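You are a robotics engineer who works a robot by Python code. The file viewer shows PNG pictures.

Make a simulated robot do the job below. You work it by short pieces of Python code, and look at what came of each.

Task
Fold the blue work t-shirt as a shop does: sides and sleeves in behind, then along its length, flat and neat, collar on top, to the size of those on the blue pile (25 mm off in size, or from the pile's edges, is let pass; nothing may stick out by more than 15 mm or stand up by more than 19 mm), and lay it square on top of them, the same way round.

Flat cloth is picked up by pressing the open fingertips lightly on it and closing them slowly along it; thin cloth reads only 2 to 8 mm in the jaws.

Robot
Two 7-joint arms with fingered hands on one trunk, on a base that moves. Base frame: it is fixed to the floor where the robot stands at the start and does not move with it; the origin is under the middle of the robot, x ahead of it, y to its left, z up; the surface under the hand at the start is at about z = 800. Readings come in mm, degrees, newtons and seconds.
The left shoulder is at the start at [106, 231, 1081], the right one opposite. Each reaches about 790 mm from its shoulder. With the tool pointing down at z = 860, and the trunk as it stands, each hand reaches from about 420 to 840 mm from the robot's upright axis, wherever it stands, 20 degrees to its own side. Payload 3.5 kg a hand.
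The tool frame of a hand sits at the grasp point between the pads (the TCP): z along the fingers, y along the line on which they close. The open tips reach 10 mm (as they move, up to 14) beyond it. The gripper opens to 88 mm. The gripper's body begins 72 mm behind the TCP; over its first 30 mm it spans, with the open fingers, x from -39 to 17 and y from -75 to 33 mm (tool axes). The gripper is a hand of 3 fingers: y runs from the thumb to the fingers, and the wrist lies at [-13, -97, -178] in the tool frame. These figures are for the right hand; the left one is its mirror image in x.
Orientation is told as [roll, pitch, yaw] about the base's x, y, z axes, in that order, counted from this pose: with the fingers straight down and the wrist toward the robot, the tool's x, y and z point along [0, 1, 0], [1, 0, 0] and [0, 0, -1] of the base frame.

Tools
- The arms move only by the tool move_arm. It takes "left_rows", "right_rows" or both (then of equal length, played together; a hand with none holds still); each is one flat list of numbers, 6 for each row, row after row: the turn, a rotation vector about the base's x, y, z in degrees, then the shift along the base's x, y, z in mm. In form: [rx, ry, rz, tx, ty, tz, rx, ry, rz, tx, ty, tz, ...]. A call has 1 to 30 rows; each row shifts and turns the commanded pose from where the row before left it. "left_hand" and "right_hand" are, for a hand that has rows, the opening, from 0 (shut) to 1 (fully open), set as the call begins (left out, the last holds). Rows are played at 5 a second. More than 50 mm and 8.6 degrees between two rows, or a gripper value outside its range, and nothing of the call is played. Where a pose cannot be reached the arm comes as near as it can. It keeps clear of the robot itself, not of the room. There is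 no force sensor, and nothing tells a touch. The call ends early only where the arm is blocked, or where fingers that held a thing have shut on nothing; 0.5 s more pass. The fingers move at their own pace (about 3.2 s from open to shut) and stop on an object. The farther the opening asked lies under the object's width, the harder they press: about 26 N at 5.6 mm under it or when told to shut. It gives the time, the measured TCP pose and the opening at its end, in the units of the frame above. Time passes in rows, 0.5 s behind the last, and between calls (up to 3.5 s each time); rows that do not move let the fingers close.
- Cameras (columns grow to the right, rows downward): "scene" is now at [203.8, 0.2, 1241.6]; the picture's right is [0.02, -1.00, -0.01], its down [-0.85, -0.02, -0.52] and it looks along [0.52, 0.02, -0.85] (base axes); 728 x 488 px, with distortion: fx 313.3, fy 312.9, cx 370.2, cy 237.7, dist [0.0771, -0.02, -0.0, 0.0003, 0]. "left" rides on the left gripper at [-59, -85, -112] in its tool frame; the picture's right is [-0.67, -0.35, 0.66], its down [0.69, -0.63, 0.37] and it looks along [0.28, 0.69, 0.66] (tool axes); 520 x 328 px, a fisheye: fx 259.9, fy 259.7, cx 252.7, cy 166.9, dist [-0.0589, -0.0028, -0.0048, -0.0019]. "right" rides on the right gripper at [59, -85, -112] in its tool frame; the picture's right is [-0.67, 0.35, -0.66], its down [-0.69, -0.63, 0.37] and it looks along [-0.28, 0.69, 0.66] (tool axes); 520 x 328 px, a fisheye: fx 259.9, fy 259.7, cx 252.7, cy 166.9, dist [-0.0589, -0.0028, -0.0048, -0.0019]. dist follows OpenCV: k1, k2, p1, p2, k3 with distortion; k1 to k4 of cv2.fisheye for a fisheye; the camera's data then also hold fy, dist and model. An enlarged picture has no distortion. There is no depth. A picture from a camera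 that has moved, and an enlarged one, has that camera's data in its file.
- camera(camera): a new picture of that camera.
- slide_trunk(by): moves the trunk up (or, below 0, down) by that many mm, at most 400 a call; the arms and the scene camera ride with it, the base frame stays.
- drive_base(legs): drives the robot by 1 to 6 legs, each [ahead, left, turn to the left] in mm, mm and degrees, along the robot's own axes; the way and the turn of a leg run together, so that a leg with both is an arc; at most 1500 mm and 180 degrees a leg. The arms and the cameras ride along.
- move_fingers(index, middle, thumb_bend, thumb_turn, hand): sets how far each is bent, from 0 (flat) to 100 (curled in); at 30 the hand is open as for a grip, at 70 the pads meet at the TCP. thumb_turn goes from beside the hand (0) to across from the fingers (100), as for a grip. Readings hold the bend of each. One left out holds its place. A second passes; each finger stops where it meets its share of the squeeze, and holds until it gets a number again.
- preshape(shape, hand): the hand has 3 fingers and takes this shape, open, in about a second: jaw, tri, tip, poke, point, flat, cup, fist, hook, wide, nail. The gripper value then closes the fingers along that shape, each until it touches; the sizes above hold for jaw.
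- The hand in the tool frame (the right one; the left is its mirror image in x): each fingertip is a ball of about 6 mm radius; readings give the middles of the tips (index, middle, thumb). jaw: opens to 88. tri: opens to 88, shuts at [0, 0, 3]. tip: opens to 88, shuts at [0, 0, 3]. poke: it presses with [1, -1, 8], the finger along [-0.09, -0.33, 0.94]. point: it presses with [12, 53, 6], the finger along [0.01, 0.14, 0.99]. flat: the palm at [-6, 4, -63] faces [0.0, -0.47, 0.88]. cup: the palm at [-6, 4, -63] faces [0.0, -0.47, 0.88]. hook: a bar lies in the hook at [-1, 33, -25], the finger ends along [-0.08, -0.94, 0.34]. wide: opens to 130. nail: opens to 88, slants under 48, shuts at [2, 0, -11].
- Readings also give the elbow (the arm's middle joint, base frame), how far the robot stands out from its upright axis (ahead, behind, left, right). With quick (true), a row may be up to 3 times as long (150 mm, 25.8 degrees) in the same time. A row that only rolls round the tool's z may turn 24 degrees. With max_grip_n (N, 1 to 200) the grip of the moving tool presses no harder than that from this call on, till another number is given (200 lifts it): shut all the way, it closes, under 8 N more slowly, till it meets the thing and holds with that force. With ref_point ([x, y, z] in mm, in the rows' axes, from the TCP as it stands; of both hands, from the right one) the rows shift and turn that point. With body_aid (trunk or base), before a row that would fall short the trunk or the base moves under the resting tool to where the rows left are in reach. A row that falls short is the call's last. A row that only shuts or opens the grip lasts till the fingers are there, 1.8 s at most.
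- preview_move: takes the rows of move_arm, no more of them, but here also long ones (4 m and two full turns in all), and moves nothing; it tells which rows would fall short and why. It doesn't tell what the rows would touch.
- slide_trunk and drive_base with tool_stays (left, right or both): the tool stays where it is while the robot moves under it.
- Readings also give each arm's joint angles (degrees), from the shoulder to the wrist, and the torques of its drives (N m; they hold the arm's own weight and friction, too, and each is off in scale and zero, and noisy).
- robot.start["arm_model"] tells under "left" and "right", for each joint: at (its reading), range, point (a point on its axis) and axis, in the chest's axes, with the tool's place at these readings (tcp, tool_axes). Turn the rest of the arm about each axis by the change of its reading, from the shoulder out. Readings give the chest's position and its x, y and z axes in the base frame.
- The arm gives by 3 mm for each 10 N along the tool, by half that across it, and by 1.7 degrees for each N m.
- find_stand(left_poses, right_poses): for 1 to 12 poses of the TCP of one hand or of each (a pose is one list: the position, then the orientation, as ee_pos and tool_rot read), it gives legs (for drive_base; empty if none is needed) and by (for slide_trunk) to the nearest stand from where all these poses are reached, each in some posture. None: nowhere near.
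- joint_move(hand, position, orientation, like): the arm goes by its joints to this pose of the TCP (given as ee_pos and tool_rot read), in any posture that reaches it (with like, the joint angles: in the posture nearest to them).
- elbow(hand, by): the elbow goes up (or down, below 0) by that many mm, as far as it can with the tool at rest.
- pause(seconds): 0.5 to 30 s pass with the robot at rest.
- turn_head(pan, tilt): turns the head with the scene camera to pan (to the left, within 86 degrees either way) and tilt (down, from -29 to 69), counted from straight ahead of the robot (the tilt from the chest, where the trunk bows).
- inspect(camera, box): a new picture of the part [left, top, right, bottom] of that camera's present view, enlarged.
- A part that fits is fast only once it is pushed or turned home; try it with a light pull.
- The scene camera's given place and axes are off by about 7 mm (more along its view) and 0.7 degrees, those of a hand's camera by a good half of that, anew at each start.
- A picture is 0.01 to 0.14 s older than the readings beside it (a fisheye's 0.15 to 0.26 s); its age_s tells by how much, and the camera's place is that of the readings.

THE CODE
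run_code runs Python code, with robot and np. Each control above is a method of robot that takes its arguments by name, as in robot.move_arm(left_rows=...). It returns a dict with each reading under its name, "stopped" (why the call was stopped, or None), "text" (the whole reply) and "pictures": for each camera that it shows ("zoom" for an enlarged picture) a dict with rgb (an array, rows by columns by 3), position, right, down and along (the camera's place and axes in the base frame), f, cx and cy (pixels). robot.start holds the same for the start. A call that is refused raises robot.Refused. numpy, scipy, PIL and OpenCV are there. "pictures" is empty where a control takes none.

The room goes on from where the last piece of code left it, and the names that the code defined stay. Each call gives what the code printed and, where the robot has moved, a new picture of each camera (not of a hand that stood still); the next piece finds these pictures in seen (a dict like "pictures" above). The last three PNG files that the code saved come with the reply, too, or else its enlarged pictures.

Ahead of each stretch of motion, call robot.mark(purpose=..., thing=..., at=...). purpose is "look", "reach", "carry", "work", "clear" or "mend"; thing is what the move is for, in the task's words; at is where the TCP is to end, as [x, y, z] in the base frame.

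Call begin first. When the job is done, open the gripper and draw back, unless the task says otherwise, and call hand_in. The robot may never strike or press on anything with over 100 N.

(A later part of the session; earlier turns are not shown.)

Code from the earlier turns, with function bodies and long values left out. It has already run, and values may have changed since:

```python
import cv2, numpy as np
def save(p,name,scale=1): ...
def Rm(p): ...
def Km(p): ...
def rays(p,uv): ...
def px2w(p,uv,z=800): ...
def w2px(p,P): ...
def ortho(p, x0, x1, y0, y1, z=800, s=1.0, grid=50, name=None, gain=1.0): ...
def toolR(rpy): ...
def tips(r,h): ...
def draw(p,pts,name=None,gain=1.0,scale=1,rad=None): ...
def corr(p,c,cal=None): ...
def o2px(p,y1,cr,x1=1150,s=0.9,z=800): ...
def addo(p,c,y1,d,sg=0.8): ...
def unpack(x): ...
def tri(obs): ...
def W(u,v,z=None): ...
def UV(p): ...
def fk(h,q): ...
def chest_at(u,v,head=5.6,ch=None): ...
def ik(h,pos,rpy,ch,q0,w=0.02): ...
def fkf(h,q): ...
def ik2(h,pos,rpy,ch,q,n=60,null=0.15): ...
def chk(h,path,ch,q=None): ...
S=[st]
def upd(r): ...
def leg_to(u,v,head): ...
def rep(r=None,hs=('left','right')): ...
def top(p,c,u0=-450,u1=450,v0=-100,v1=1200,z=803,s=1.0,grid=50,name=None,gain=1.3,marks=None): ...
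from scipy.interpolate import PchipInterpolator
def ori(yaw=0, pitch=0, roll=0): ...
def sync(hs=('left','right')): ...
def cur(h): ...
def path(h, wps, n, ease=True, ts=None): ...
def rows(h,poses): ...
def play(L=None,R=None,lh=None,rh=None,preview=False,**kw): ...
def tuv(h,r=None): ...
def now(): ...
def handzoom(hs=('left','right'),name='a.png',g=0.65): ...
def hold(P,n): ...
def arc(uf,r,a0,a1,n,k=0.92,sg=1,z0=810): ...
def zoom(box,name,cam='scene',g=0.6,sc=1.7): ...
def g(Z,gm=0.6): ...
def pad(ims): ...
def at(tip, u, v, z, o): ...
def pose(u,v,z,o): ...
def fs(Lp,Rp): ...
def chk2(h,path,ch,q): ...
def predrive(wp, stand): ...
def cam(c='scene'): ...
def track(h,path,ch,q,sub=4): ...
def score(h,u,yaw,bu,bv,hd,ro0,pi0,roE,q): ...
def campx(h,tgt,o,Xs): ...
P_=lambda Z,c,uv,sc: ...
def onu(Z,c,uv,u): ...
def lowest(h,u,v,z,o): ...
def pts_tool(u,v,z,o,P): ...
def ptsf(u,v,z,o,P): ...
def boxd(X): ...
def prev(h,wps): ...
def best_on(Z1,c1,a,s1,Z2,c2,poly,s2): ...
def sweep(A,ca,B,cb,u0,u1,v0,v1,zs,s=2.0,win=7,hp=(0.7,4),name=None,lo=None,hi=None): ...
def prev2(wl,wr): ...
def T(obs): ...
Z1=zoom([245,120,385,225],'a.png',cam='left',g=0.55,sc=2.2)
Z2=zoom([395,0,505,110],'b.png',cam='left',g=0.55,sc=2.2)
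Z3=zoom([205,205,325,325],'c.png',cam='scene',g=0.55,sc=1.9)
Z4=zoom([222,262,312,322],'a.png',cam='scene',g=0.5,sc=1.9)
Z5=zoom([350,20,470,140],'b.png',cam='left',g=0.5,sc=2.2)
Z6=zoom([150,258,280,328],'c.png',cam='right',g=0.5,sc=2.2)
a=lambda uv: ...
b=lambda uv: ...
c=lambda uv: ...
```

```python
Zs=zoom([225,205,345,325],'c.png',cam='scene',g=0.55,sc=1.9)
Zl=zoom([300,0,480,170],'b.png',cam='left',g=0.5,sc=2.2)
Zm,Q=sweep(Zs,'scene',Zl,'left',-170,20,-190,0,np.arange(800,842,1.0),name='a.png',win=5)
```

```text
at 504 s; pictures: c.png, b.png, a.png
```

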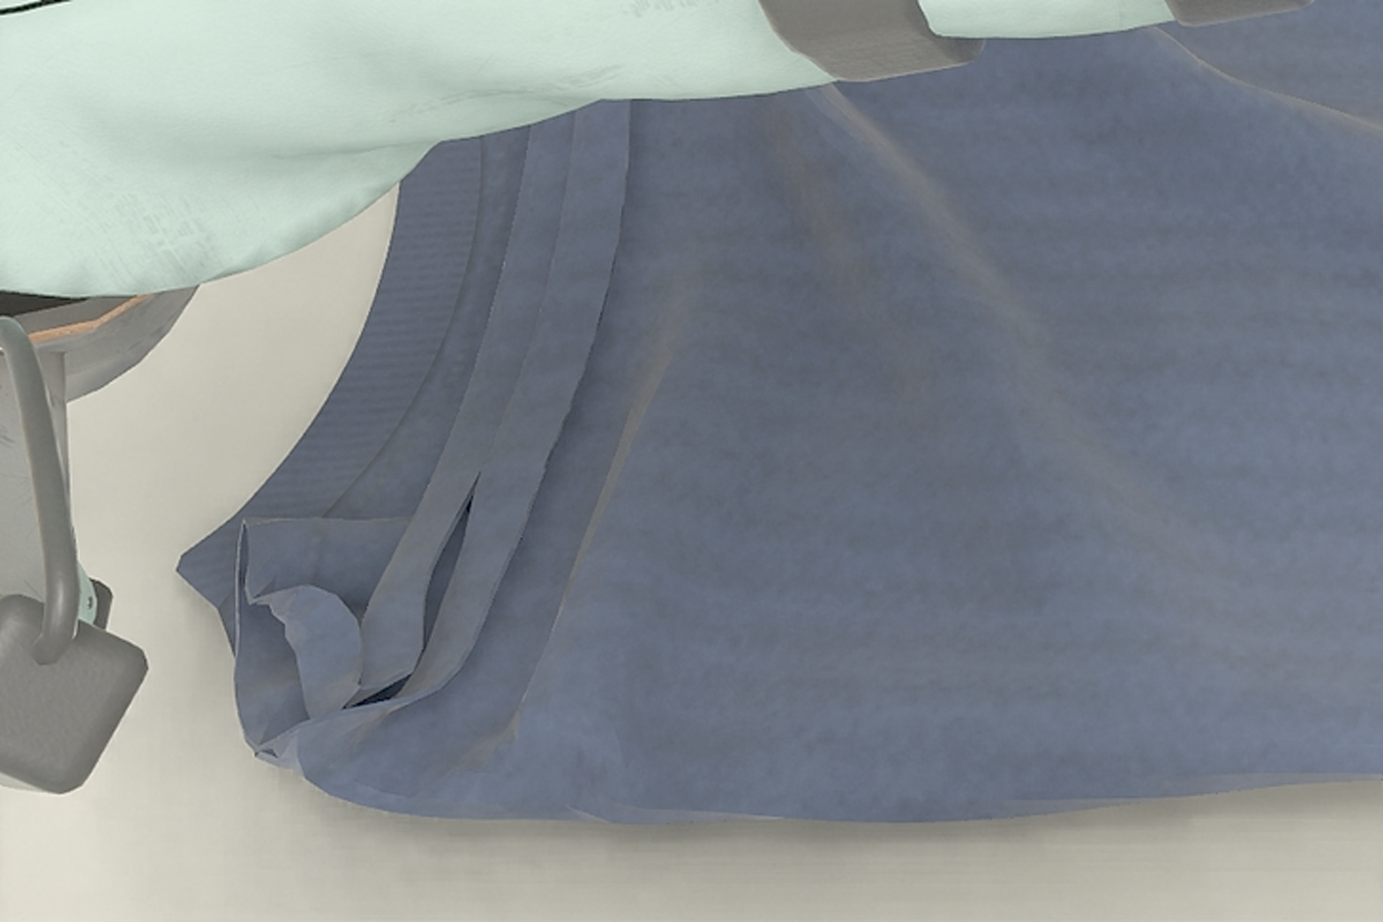

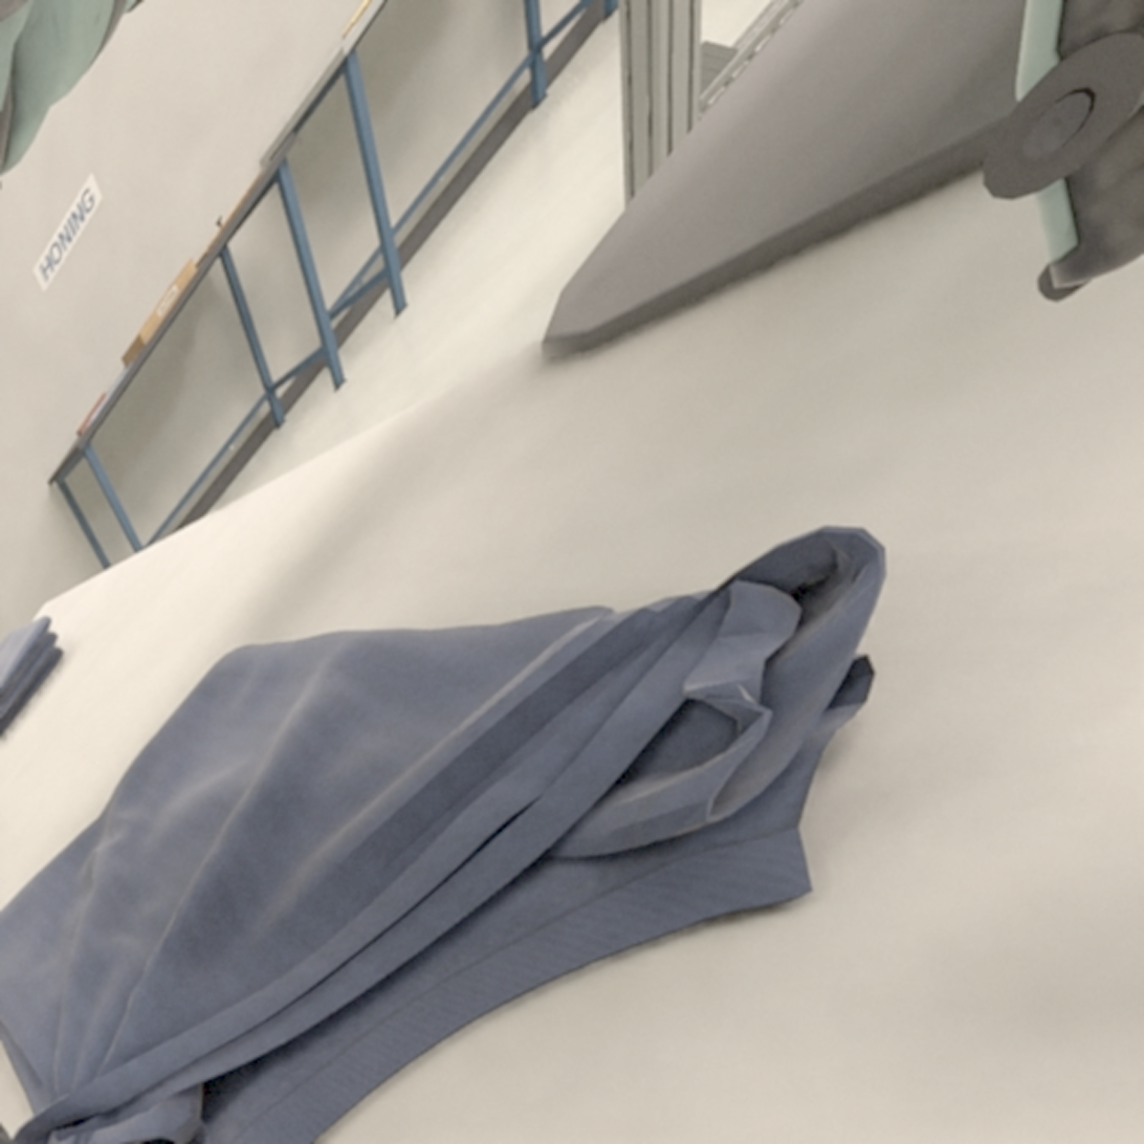

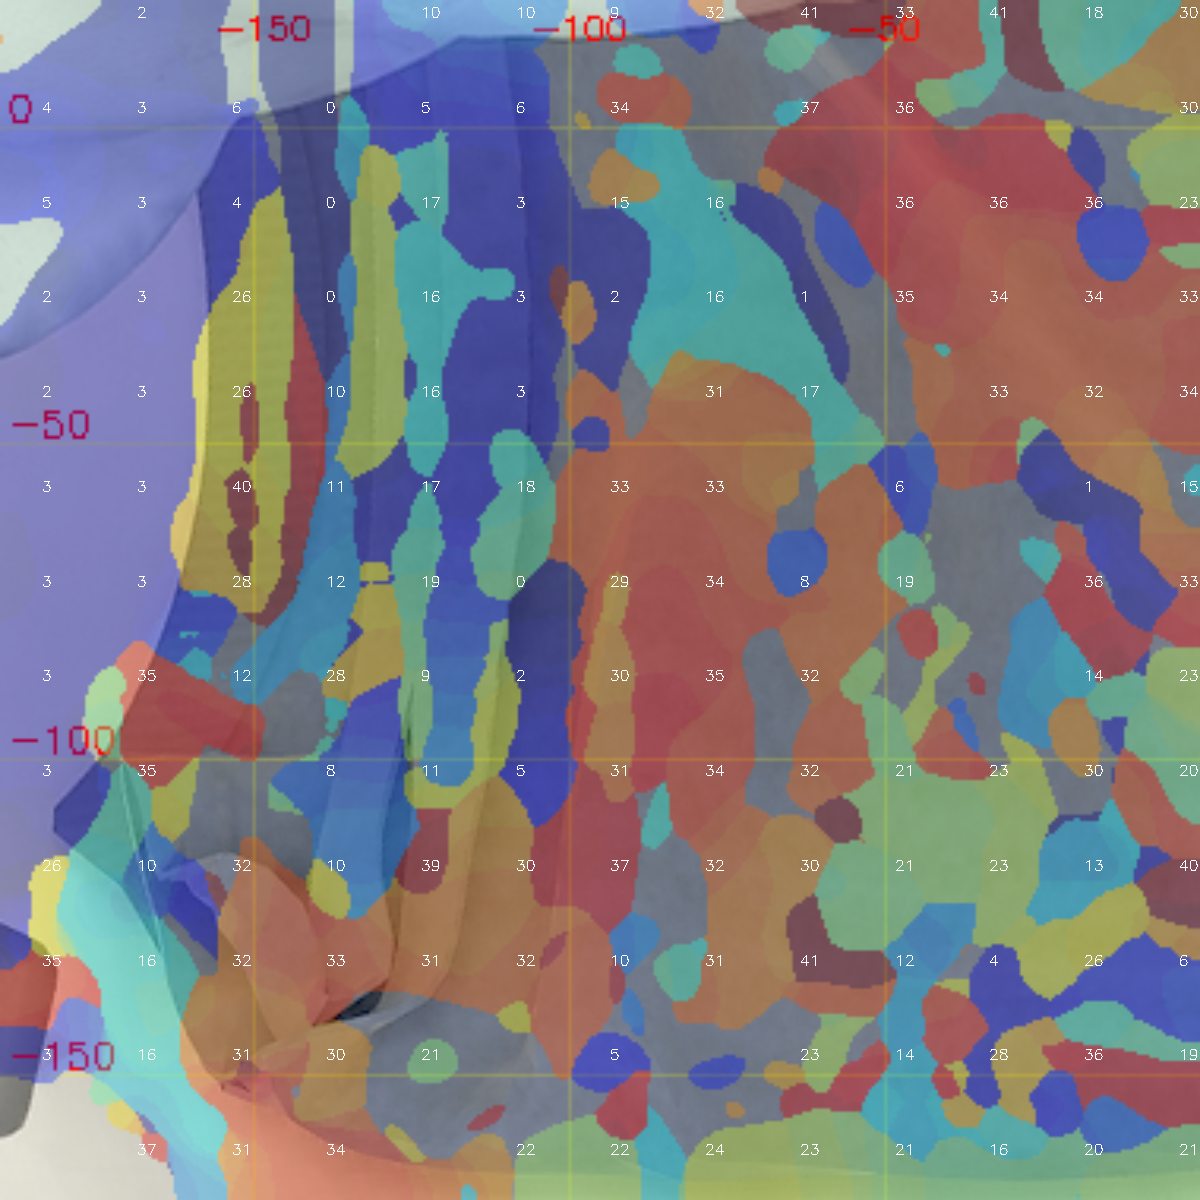

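```python
def curve3(A,ca,ptsA,sa,B,cb,ptsB,sb,zs=np.arange(798,860,0.5)):
    qa,qb=corr(A,ca),corr(B,cb); pb=np.array(ptsB,float)/sb
    d=np.r_[0,np.cumsum(np.linalg.norm(np.diff(pb,axis=0),axis=1))]; C=PchipInterpolator(d,pb)(np.linspace(0,d[-1],400))
    for p_ in ptsA:
        X=np.array([px2w(qa,[np.array(p_)/sa],z)[0] for z in zs]); uv=w2px(qb,X)
        e=np.linalg.norm(uv[:,None]-C[None],axis=2).min(1); i=e.argmin(); print('  ',UV(X[i]).round(0),zs[i],'e',e[i].round(1))
print('inner fold'); curve3(Zs,'scene',[(530,128),(513,270),(480,380),(410,520),(365,620)],1.9,Zl,'left',[(200,1085),(400,965),(550,850),(690,700)],2.2)
print('slit'); curve3(Zs,'scene',[(575,105),(545,270),(480,472)],1.9,Zl,'left',[(150,1085),(300,990),(400,915),(530,805),(620,700)],2.2)
print('outer edge'); curve3(Zs,'scene',[(630,103),(615,260),(570,400),(520,540),(470,650)],1.9,Zl,'left',[(130,1075),(300,945),(440,810),(520,750),(650,640)],2.2)
print('ridge'); curve3(Zs,'scene',[(670,340),(625,450),(580,560),(530,690)],1.9,Zl,'left',[(280,910),(400,780),(500,690),(600,615)],2.2)
print('neck'); curve3(Zs,'scene',[(398,185),(375,300),(320,410),(250,500)],1.9,Zl,'left',[(320,1140),(420,1058),(560,975),(700,920),(810,890)],2.2)
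Zf=zoom([250,100,410,215],'b.png',cam='left',g=0.5,sc=2.2)
top(Zf,'left',-60,140,-210,-40,z=820,s=5,grid=25,name='a.png',gain=2);
```

```text
inner fold
   [  10. -134.] 817.0 e 0.2
   [ -26. -133.] 809.0 e 0.2
   [ -56. -135.] 808.0 e 0.2
   [ -96. -140.] 815.0 e 0.2
   [-125. -139.] 825.5 e 0.4
slit
   [  12. -123.] 822.5 e 0.4
   [ -32. -123.] 817.0 e 0.3
   [ -86. -126.] 819.0 e 0.2
outer edge
   [  11. -109.] 824.5 e 0.3
   [ -32. -106.] 821.0 e 0.3
   [ -74. -107.] 827.0 e 0.3
   [-108. -111.] 827.5 e 0.4
   [-134. -115.] 830.5 e 0.3
ridge
   [-61. -87.] 830.5 e 0.2
   [-92. -90.] 836.5 e 0.3
   [-119.  -94.] 838.5 e 0.2
   [-145. -100.] 835.5 e 4.6
neck
   [   4. -168.] 803.0 e 0.1
   [ -30. -166.] 802.5 e 0.2
   [ -61. -171.] 804.0 e 0.4
   [ -84. -180.] 804.5 e 0.5
at 504 s; pictures: b.png, a.png
```

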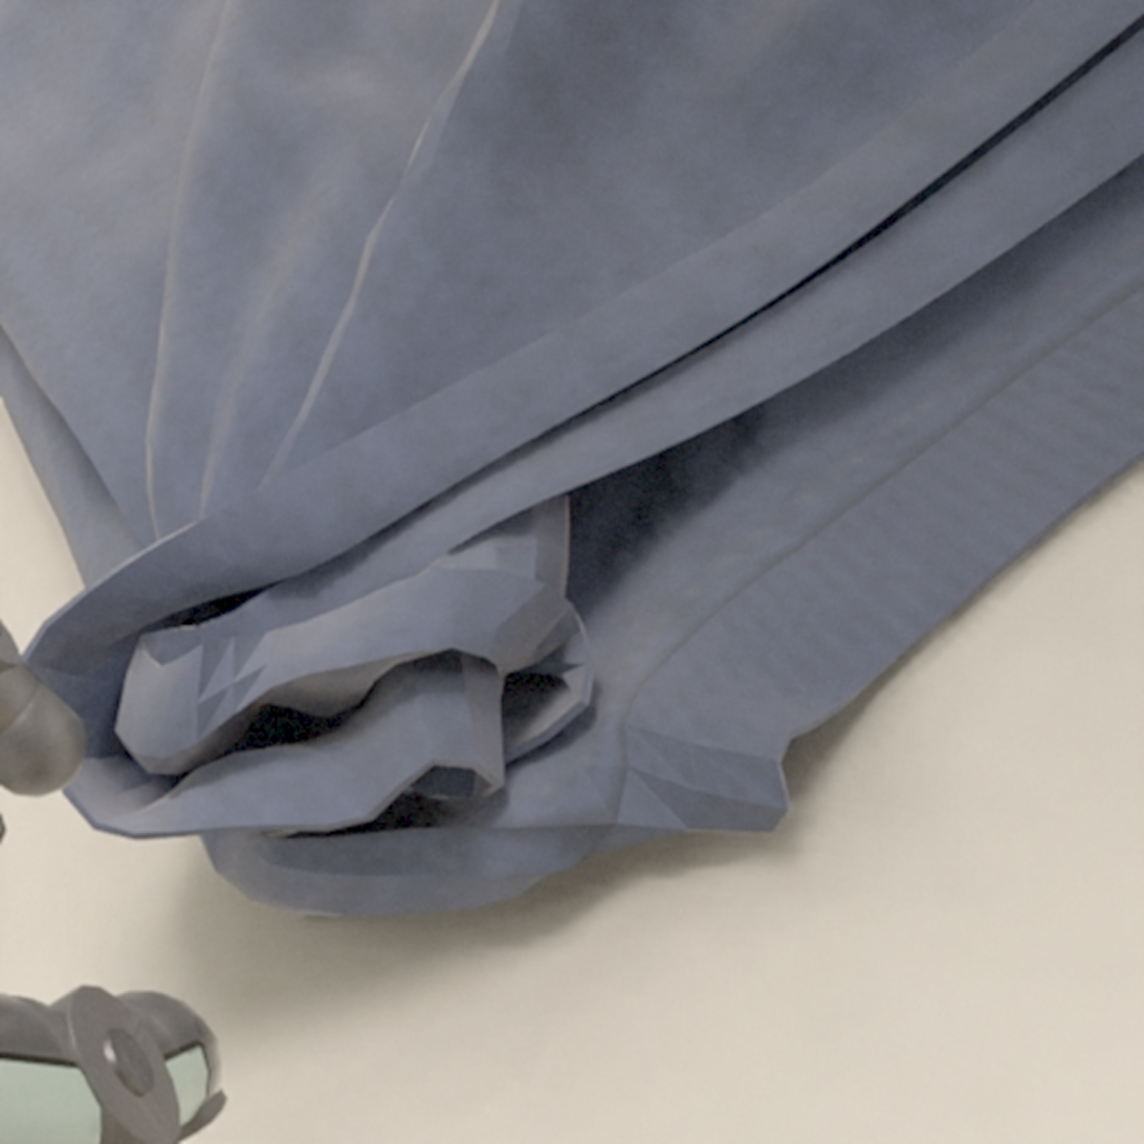

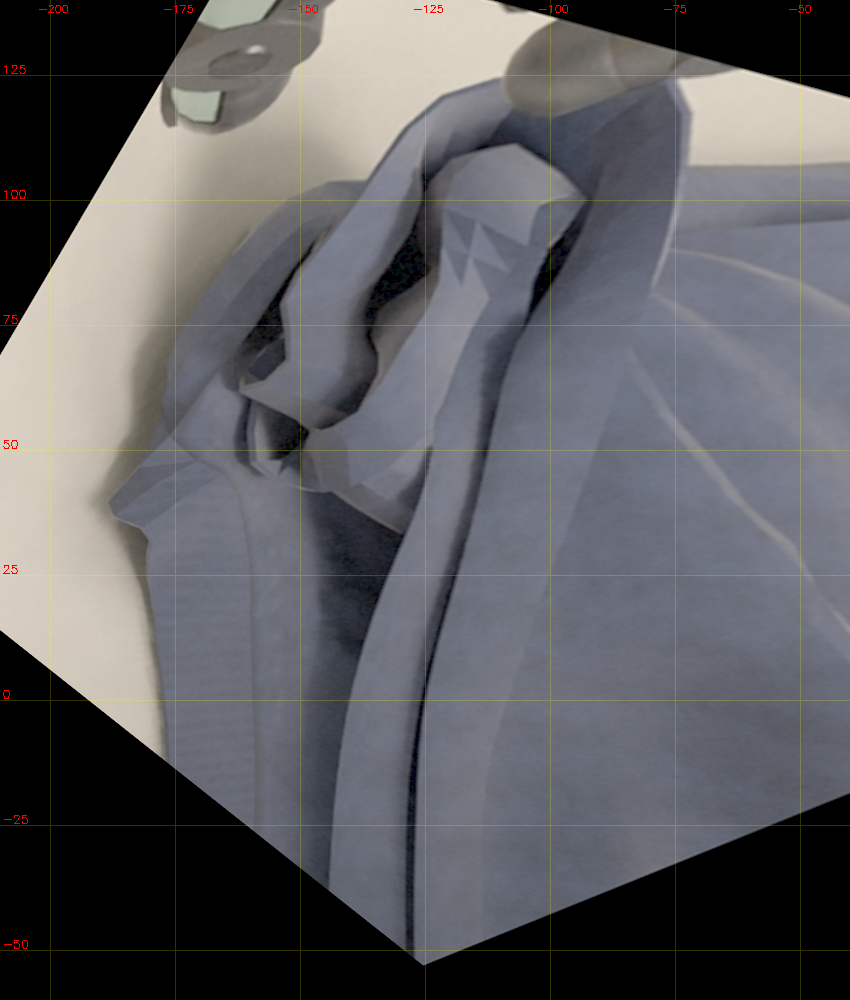

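```python
print(S[0]['left_fingertips'],S[0]['right_fingertips'])
tR=np.array(S[0]['right_fingertips'][2]); tL=np.mean(S[0]['left_fingertips'][:2],axis=0)
oR=ori(86,0,16); oL=ori(-85,0,8)
wr=[at(tR,-130,-104,866,oR),at(tR,-128,-95,846,oR),at(tR,-128,-100,830,oR),at(tR,-129,-125,827,oR),at(tR,-131,-155,824,oR),at(tR,-132,-178,823,oR),at(tR,-134,-190,845,oR)]
wl=[at(tL,80,-92,872,oL),at(tL,78,-78,852,oL),at(tL,78,-84,835,oL),at(tL,78,-115,831,oL),at(tL,79,-145,827,oL),at(tL,80,-172,825,oL),at(tL,82,-186,848,oL)]
print(prev2(wl,wr))
for w in (wl[2],wl[5]): print(lowest('left',*w))
for w in (wr[2],wr[5]): print(lowest('right',*w))
print([ (j['range']) for j in robot.start['arm_model']['left']['joints']] if 'joints' in robot.start['arm_model']['left'] else robot.start['arm_model']['left'])
```

```text
[[-5.1, 19.1, 3.3], [9.2, 18.5, 4.0], [-0.2, -19.9, 2.6]] [[4.7, 19.1, 3.3], [-9.3, 19.0, 3.1], [0.0, -19.7, 3.0]]
every row is in reach
{'cam': [8.0, -165.0, 963.0], 'wrist': [79.0, -174.0, 1031.0], 'heel': [51.0, -164.0, 923.0], 'heel2': [107.0, -169.0, 923.0]}
{'cam': [10.0, -253.0, 953.0], 'wrist': [81.0, -262.0, 1021.0], 'heel': [53.0, -252.0, 913.0], 'heel2': [109.0, -257.0, 913.0]}
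{'cam': [-191.0, -10.0, 924.0], 'wrist': [-120.0, 25.0, 982.0], 'heel': [-149.0, -27.0, 887.0], 'heel2': [-93.0, -24.0, 886.0]}
{'cam': [-195.0, -88.0, 917.0], 'wrist': [-124.0, -53.0, 975.0], 'heel': [-153.0, -105.0, 880.0], 'heel2': [-97.0, -102.0, 879.0]}
{'at': [122.99, 31.52, -61.93, 79.19, 114.21, -122.38, 113.61], 'range': [[-66.0, 170.0], [-23.0, 147.0], [-147.0, 147.0], [2.0, 144.0], [-164.0, 164.0], [-164.0, 164.0], [-172.0, 172.0]], 'point': [[36.3, 174.6, 0.3], [52.9, 232.9, 29.7], [126.1, 240.2, 82.0], [294.9, 229.4, 211.1], [325.5, 151.3, 257.7], [340.9, -30.6, 324.5], [384.0, -30.6, 290.3]], 'axis': [[0.0006, -0.9558, -0.2942], [-0.5472, -0.2465, 0.7998], [-0.8108, -0.0812, -0.5797], [0.5807, -0.2369, -0.7789], [-0.0792, 0.9357, -0.3437], [-0.8858, 0.3458, -0.3096], [-0.7822, 0.0008, 0.6231]], 'slides': [False, False, False, False, False, False, False], 'tcp': [479.2, -43.5, 176.6], 'tool_axes': [[-0.0005, 1.0, -0.0019], [0.9683, 0.001, 0.2497], [0.2497, -0.0017, -0.9683]]}
at 504 s; pictures: scene
```

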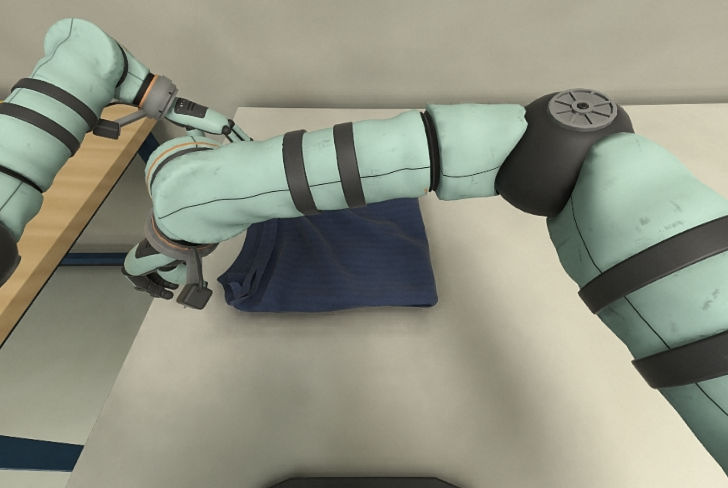

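```python
Zf0=Zf; Z1_0=Z1
robot.mark(purpose='reach',thing="blue t-shirt's hem corners, to smooth them",at=W(*wr[0][:3]).tolist())
r=play(path('left',[wl[0]],6),path('right',[wr[0]],6))
Zf1=zoom([215,190,365,328],'a.png',cam='left',g=0.5,sc=2.2)
Zr1=zoom([150,170,330,328],'b.png',cam='right',g=0.5,sc=2.2)
```

```text
t 505.8 stopped None base [-563.4   48.4] 5.1 chest 1064.5
  left [  75.7 -112.5] 877.6 [0.7, 8.0, -79.4] w 27.2 q [81.9, 43.8, -42.9, 63.8, 124.0, -102.6, -20.5] tq [14.27, 5.41, 5.81, 1.14, 0.48, 0.28, 0.07]
  right [-128.3 -124.1] 874.0 [1.2, -15.7, 91.2] w 26.5 q [96.4, 29.3, -77.0, 99.9, 89.5, -38.5, 17.5] tq [14.02, 3.73, 4.56, 0.17, 0.08, 0.43, 0.03]
   left meas-cmd [-0.8  2.6 -0.6] tips [[-5.1, 19.1, 3.3], [9.2, 18.5, 4.0], [-0.2, -19.9, 2.6]]
   right meas-cmd [ 0.1  2.1 -0.3] tips [[4.7, 19.1, 3.3], [-9.3, 19.0, 3.1], [0.0, -19.7, 3.0]]
at 506 s; pictures: scene, right, left, a.png, b.png
```

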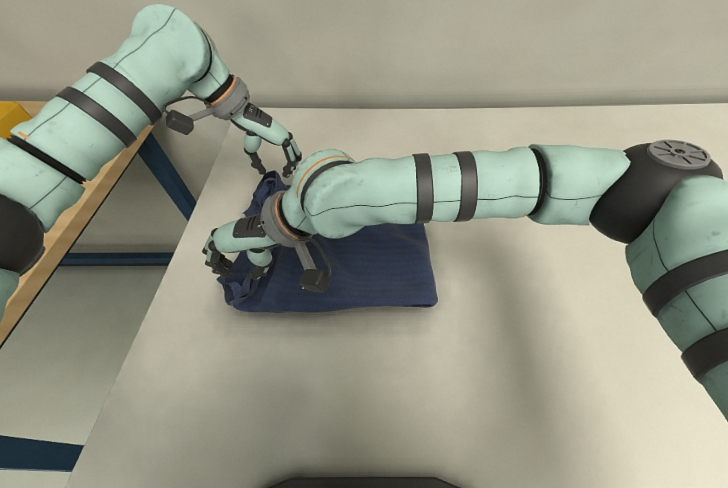

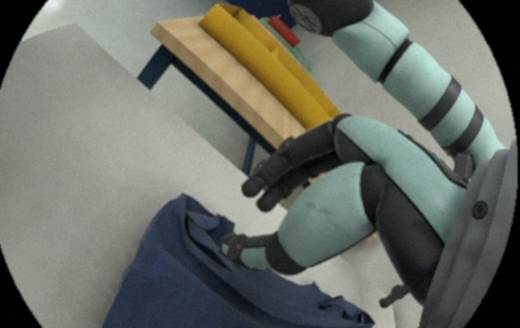

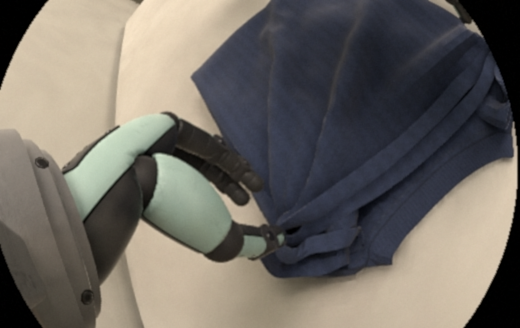

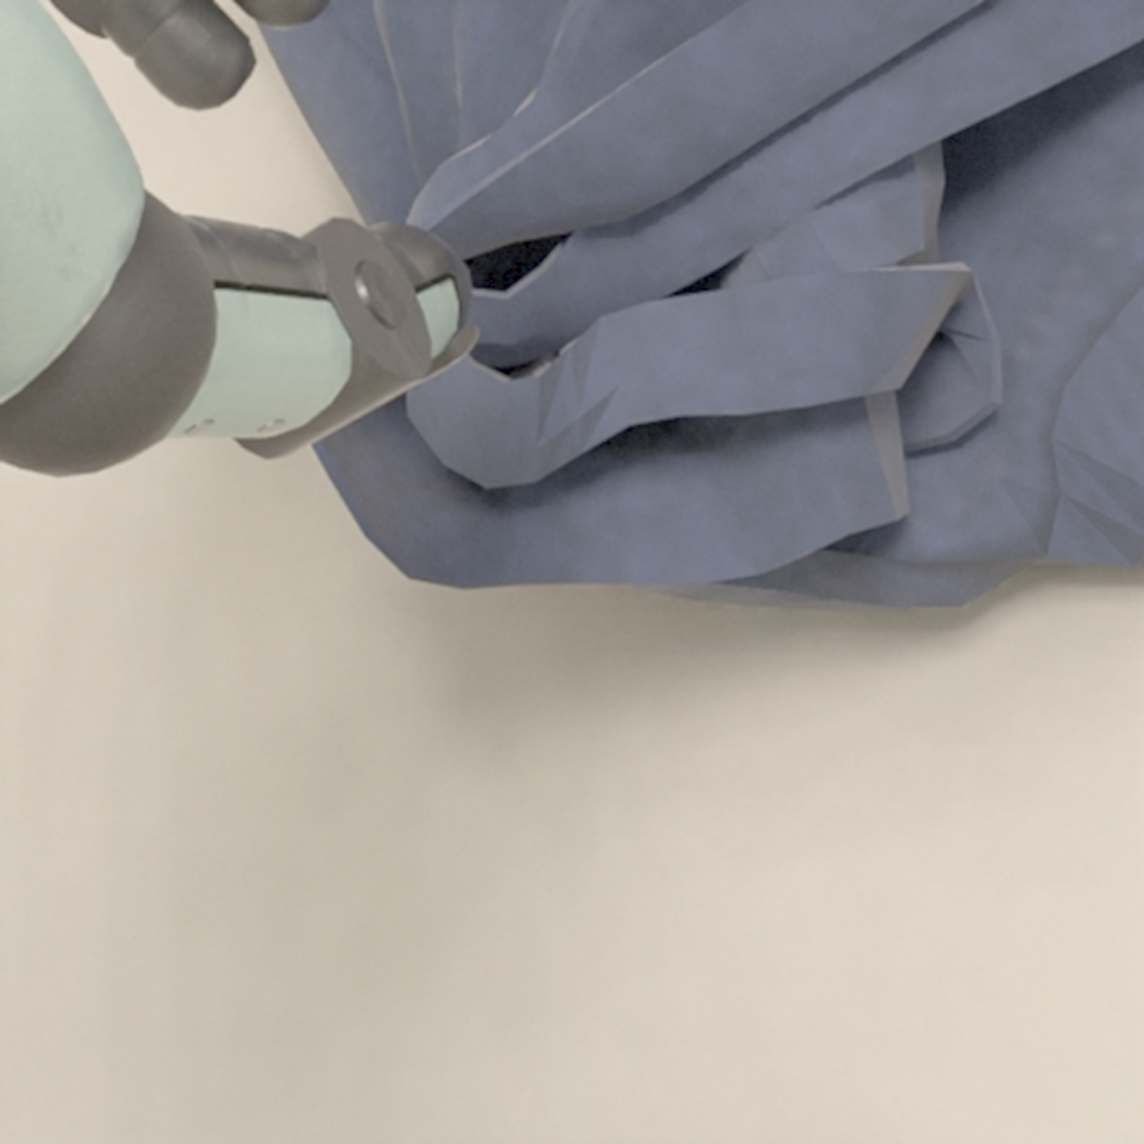

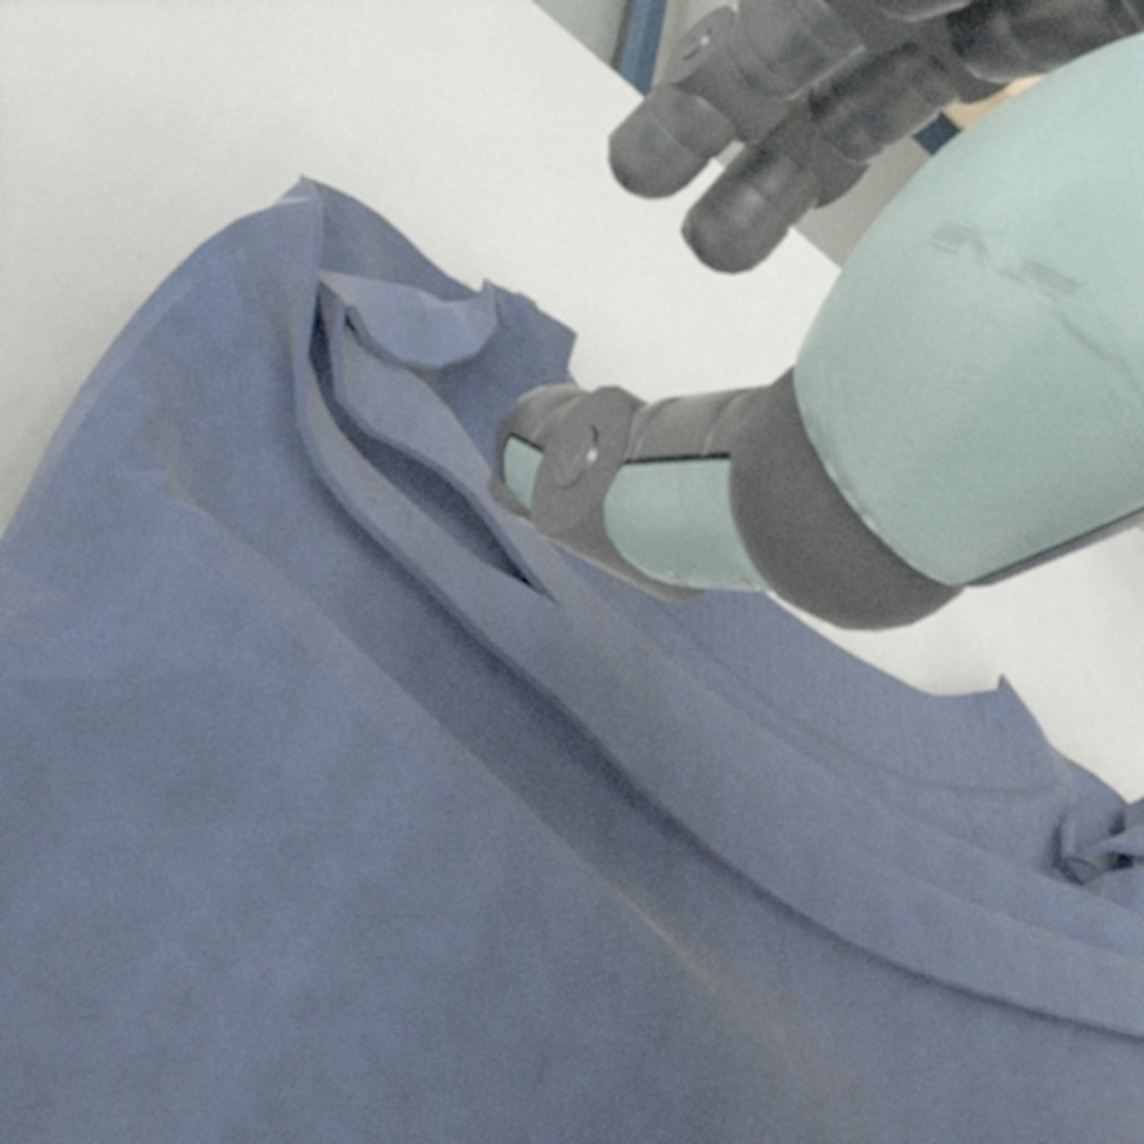

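```python
a=lambda uv:P_(Z1_0,'left',uv,2.2); b=lambda uv:P_(Zf1,'left',uv,2.2)
print('flap pleat'); T([a((650,698)),b((905,515))])
print('seam low'); T([a((757,595)),b((998,403))])
print('inner tab low'); T([a((240,685)),b((490,487))])
print('inner tab r'); T([a((652,560)),b((897,388))])
print('outer crease'); T([a((155,752)),b((412,578))])
print('slit'); T([a((358,457)),b((570,235))])
print('collar seam'); T([a((790,742)),b((1048,557))])
print('wrinkle/edge'); T([a((283,372)),b((533,97))])
print('inner top'); T([a((213,515)),b((510,293))])
Zs1=zoom([225,130,345,210],'a.png',cam='scene',g=0.55,sc=1.9)
```

```text
flap pleat
[  62.1 -161.7] 819.4 [0.2, 0.2]
seam low
[  47.7 -156.7] 816.1 [0.2, 0.2]
inner tab low
[  96.7 -140.3] 837.3 [0.2, 0.2]
inner tab r
[  53.5 -151.7] 824.9 [0.5, 0.5]
outer crease
[ 107.4 -145.1] 842.4 [0.1, 0.1]
slit
[  72.8 -121.9] 836.1 [0.4, 0.4]
collar seam
[  53.8 -170.9] 812.2 [0.1, 0.1]
wrinkle/edge
[  71.1 -106.5] 839.5 [3.4, 3.4]
inner top
[  83.8 -125.9] 845.4 [4.0, 4.0]
at 506 s; pictures: a.png
```

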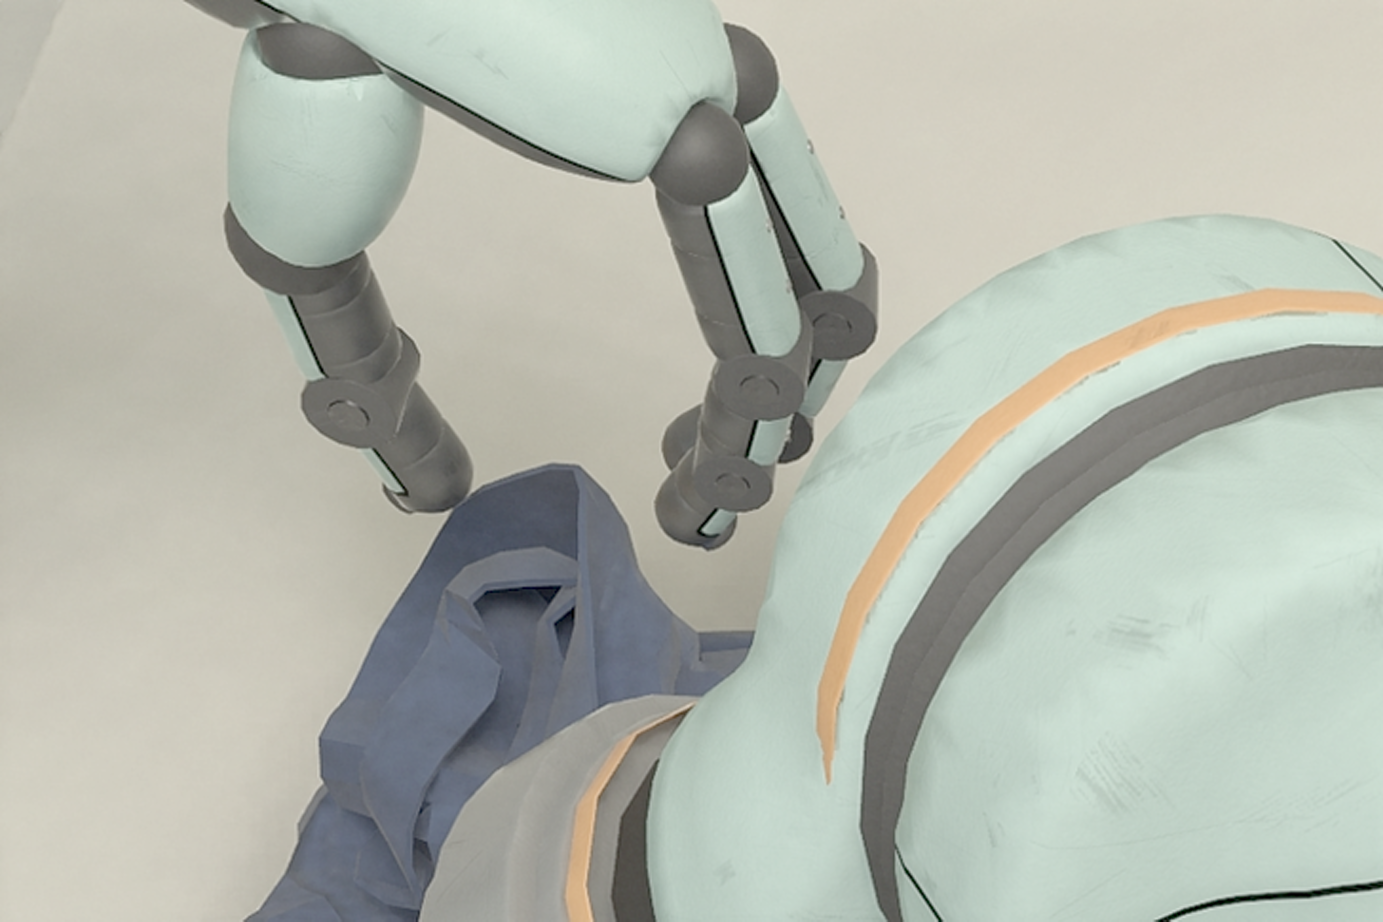

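```python
oR=ori(86,0,10); oL=ori(-85,0,8)
wr=[at(tR,-127,-98,845,oR),at(tR,-127,-103,830,oR),at(tR,-128,-125,827,oR),at(tR,-130,-155,824,oR),at(tR,-131,-176,823,oR),at(tR,-133,-190,845,oR),at(tR,-138,-192,868,oR)]
wl=[at(tL,78,-88,852,oL),at(tL,78,-94,837,oL),at(tL,78,-120,832,oL),at(tL,79,-148,827,oL),at(tL,80,-174,824,oL),at(tL,82,-188,848,oL),at(tL,84,-190,870,oL)]
robot.mark(purpose='work',thing="blue t-shirt's hem: smooth the corners",at=W(*wr[-1][:3]).tolist())
ts=np.cumsum([1.2,1.1,1.7,2,1.7,1.3,1]); ts/=ts[-1]
r=play(path('left',wl,16,ts=ts),path('right',wr,16,ts=ts))
Za=zoom([250,30,480,230],'a.png',cam='left',g=0.5,sc=2.2)
Zb=zoom([205,170,355,320],'b.png',cam='scene',g=0.55,sc=1.9)
```

```text
t 509.4 stopped None base [-563.4   48.4] 5.1 chest 1064.6
  left [  79.9 -210. ] 875.8 [0.7, 8.0, -79.4] w 27.5 q [78.7, 50.8, -38.9, 58.1, 129.4, -108.8, -29.7] tq [14.1, 6.3, 5.24, 1.68, 0.43, 0.22, 0.12]
  right [-137.2 -212.5] 873.7 [0.5, -9.7, 91.7] w 26.5 q [104.5, 11.1, -78.2, 80.4, 95.9, -44.5, 18.0] tq [13.93, 4.54, 4.63, -0.15, 0.08, 0.37, 0.04]
   left meas-cmd [-0.7  2.1 -0.4] tips [[-6.2, 18.7, 4.6], [9.2, 18.5, 4.0], [-0.2, -19.9, 2.6]]
   right meas-cmd [-0.8  1.6 -0.7] tips [[4.7, 19.1, 3.3], [-9.3, 19.0, 3.1], [0.0, -19.7, 3.0]]
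at 509 s; pictures: scene, right, left, a.png, b.png
```

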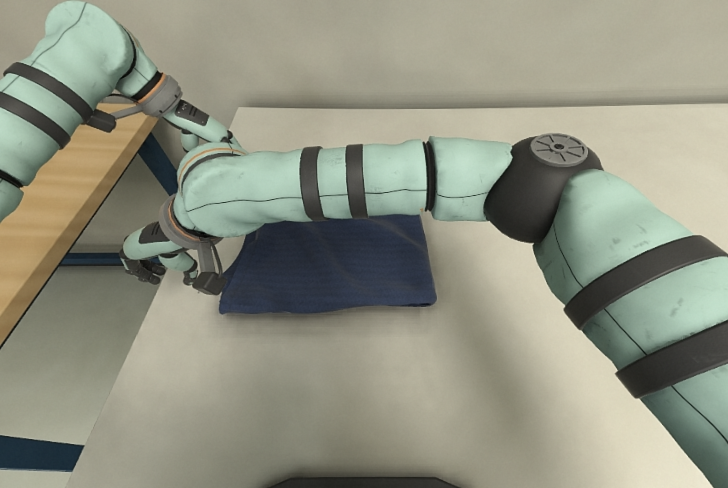

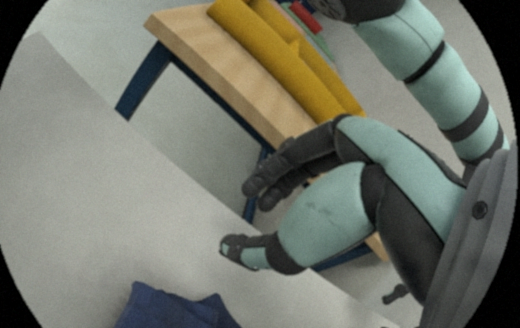

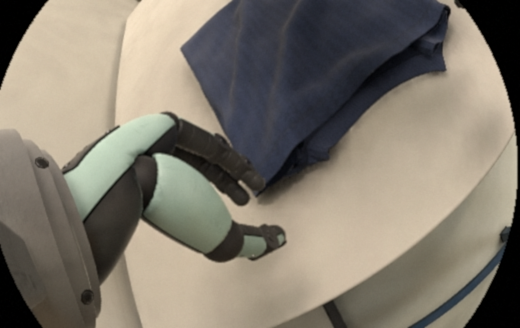

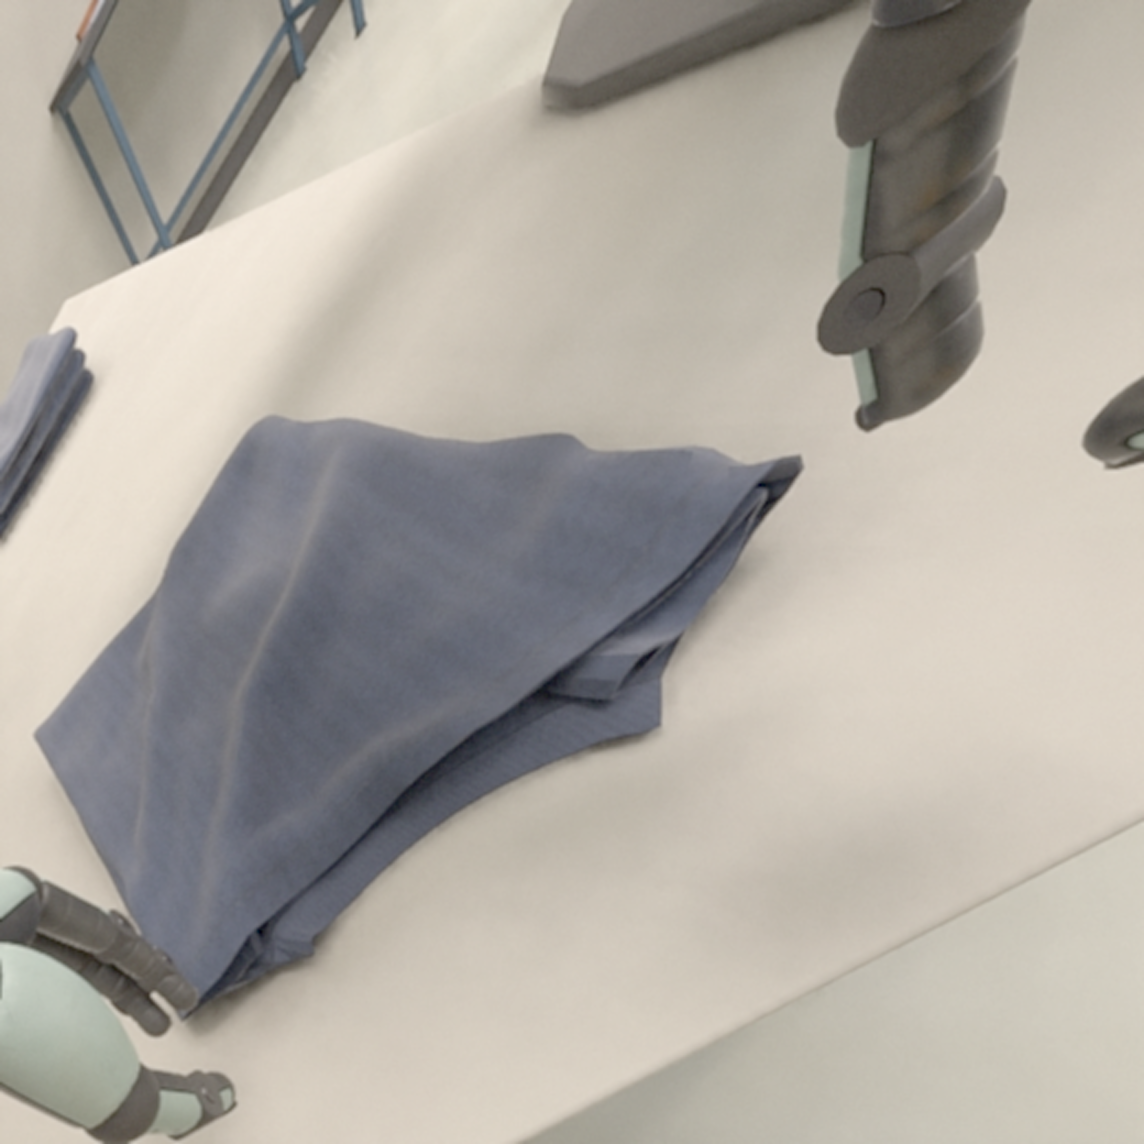

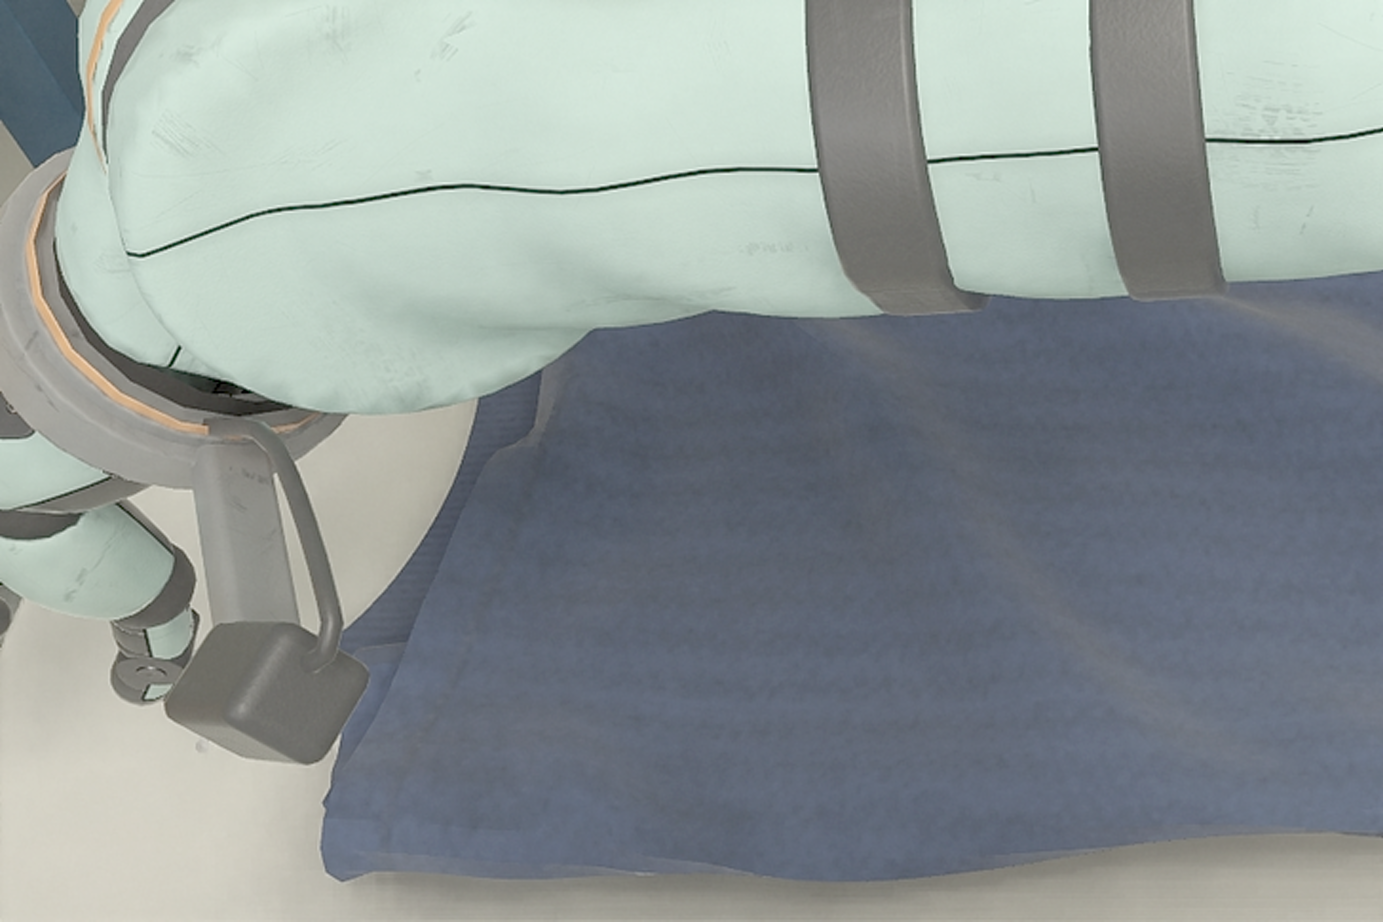

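```python
Zfar=zoom([250,120,350,210],'a.png',cam='left',g=0.5,sc=2.2)
Znear=zoom([390,0,470,90],'b.png',cam='left',g=0.5,sc=2.2)
Zrn=zoom([110,255,250,328],'c.png',cam='right',g=0.5,sc=2.2)
```

```text
at 509 s; pictures: a.png, b.png, c.png
```

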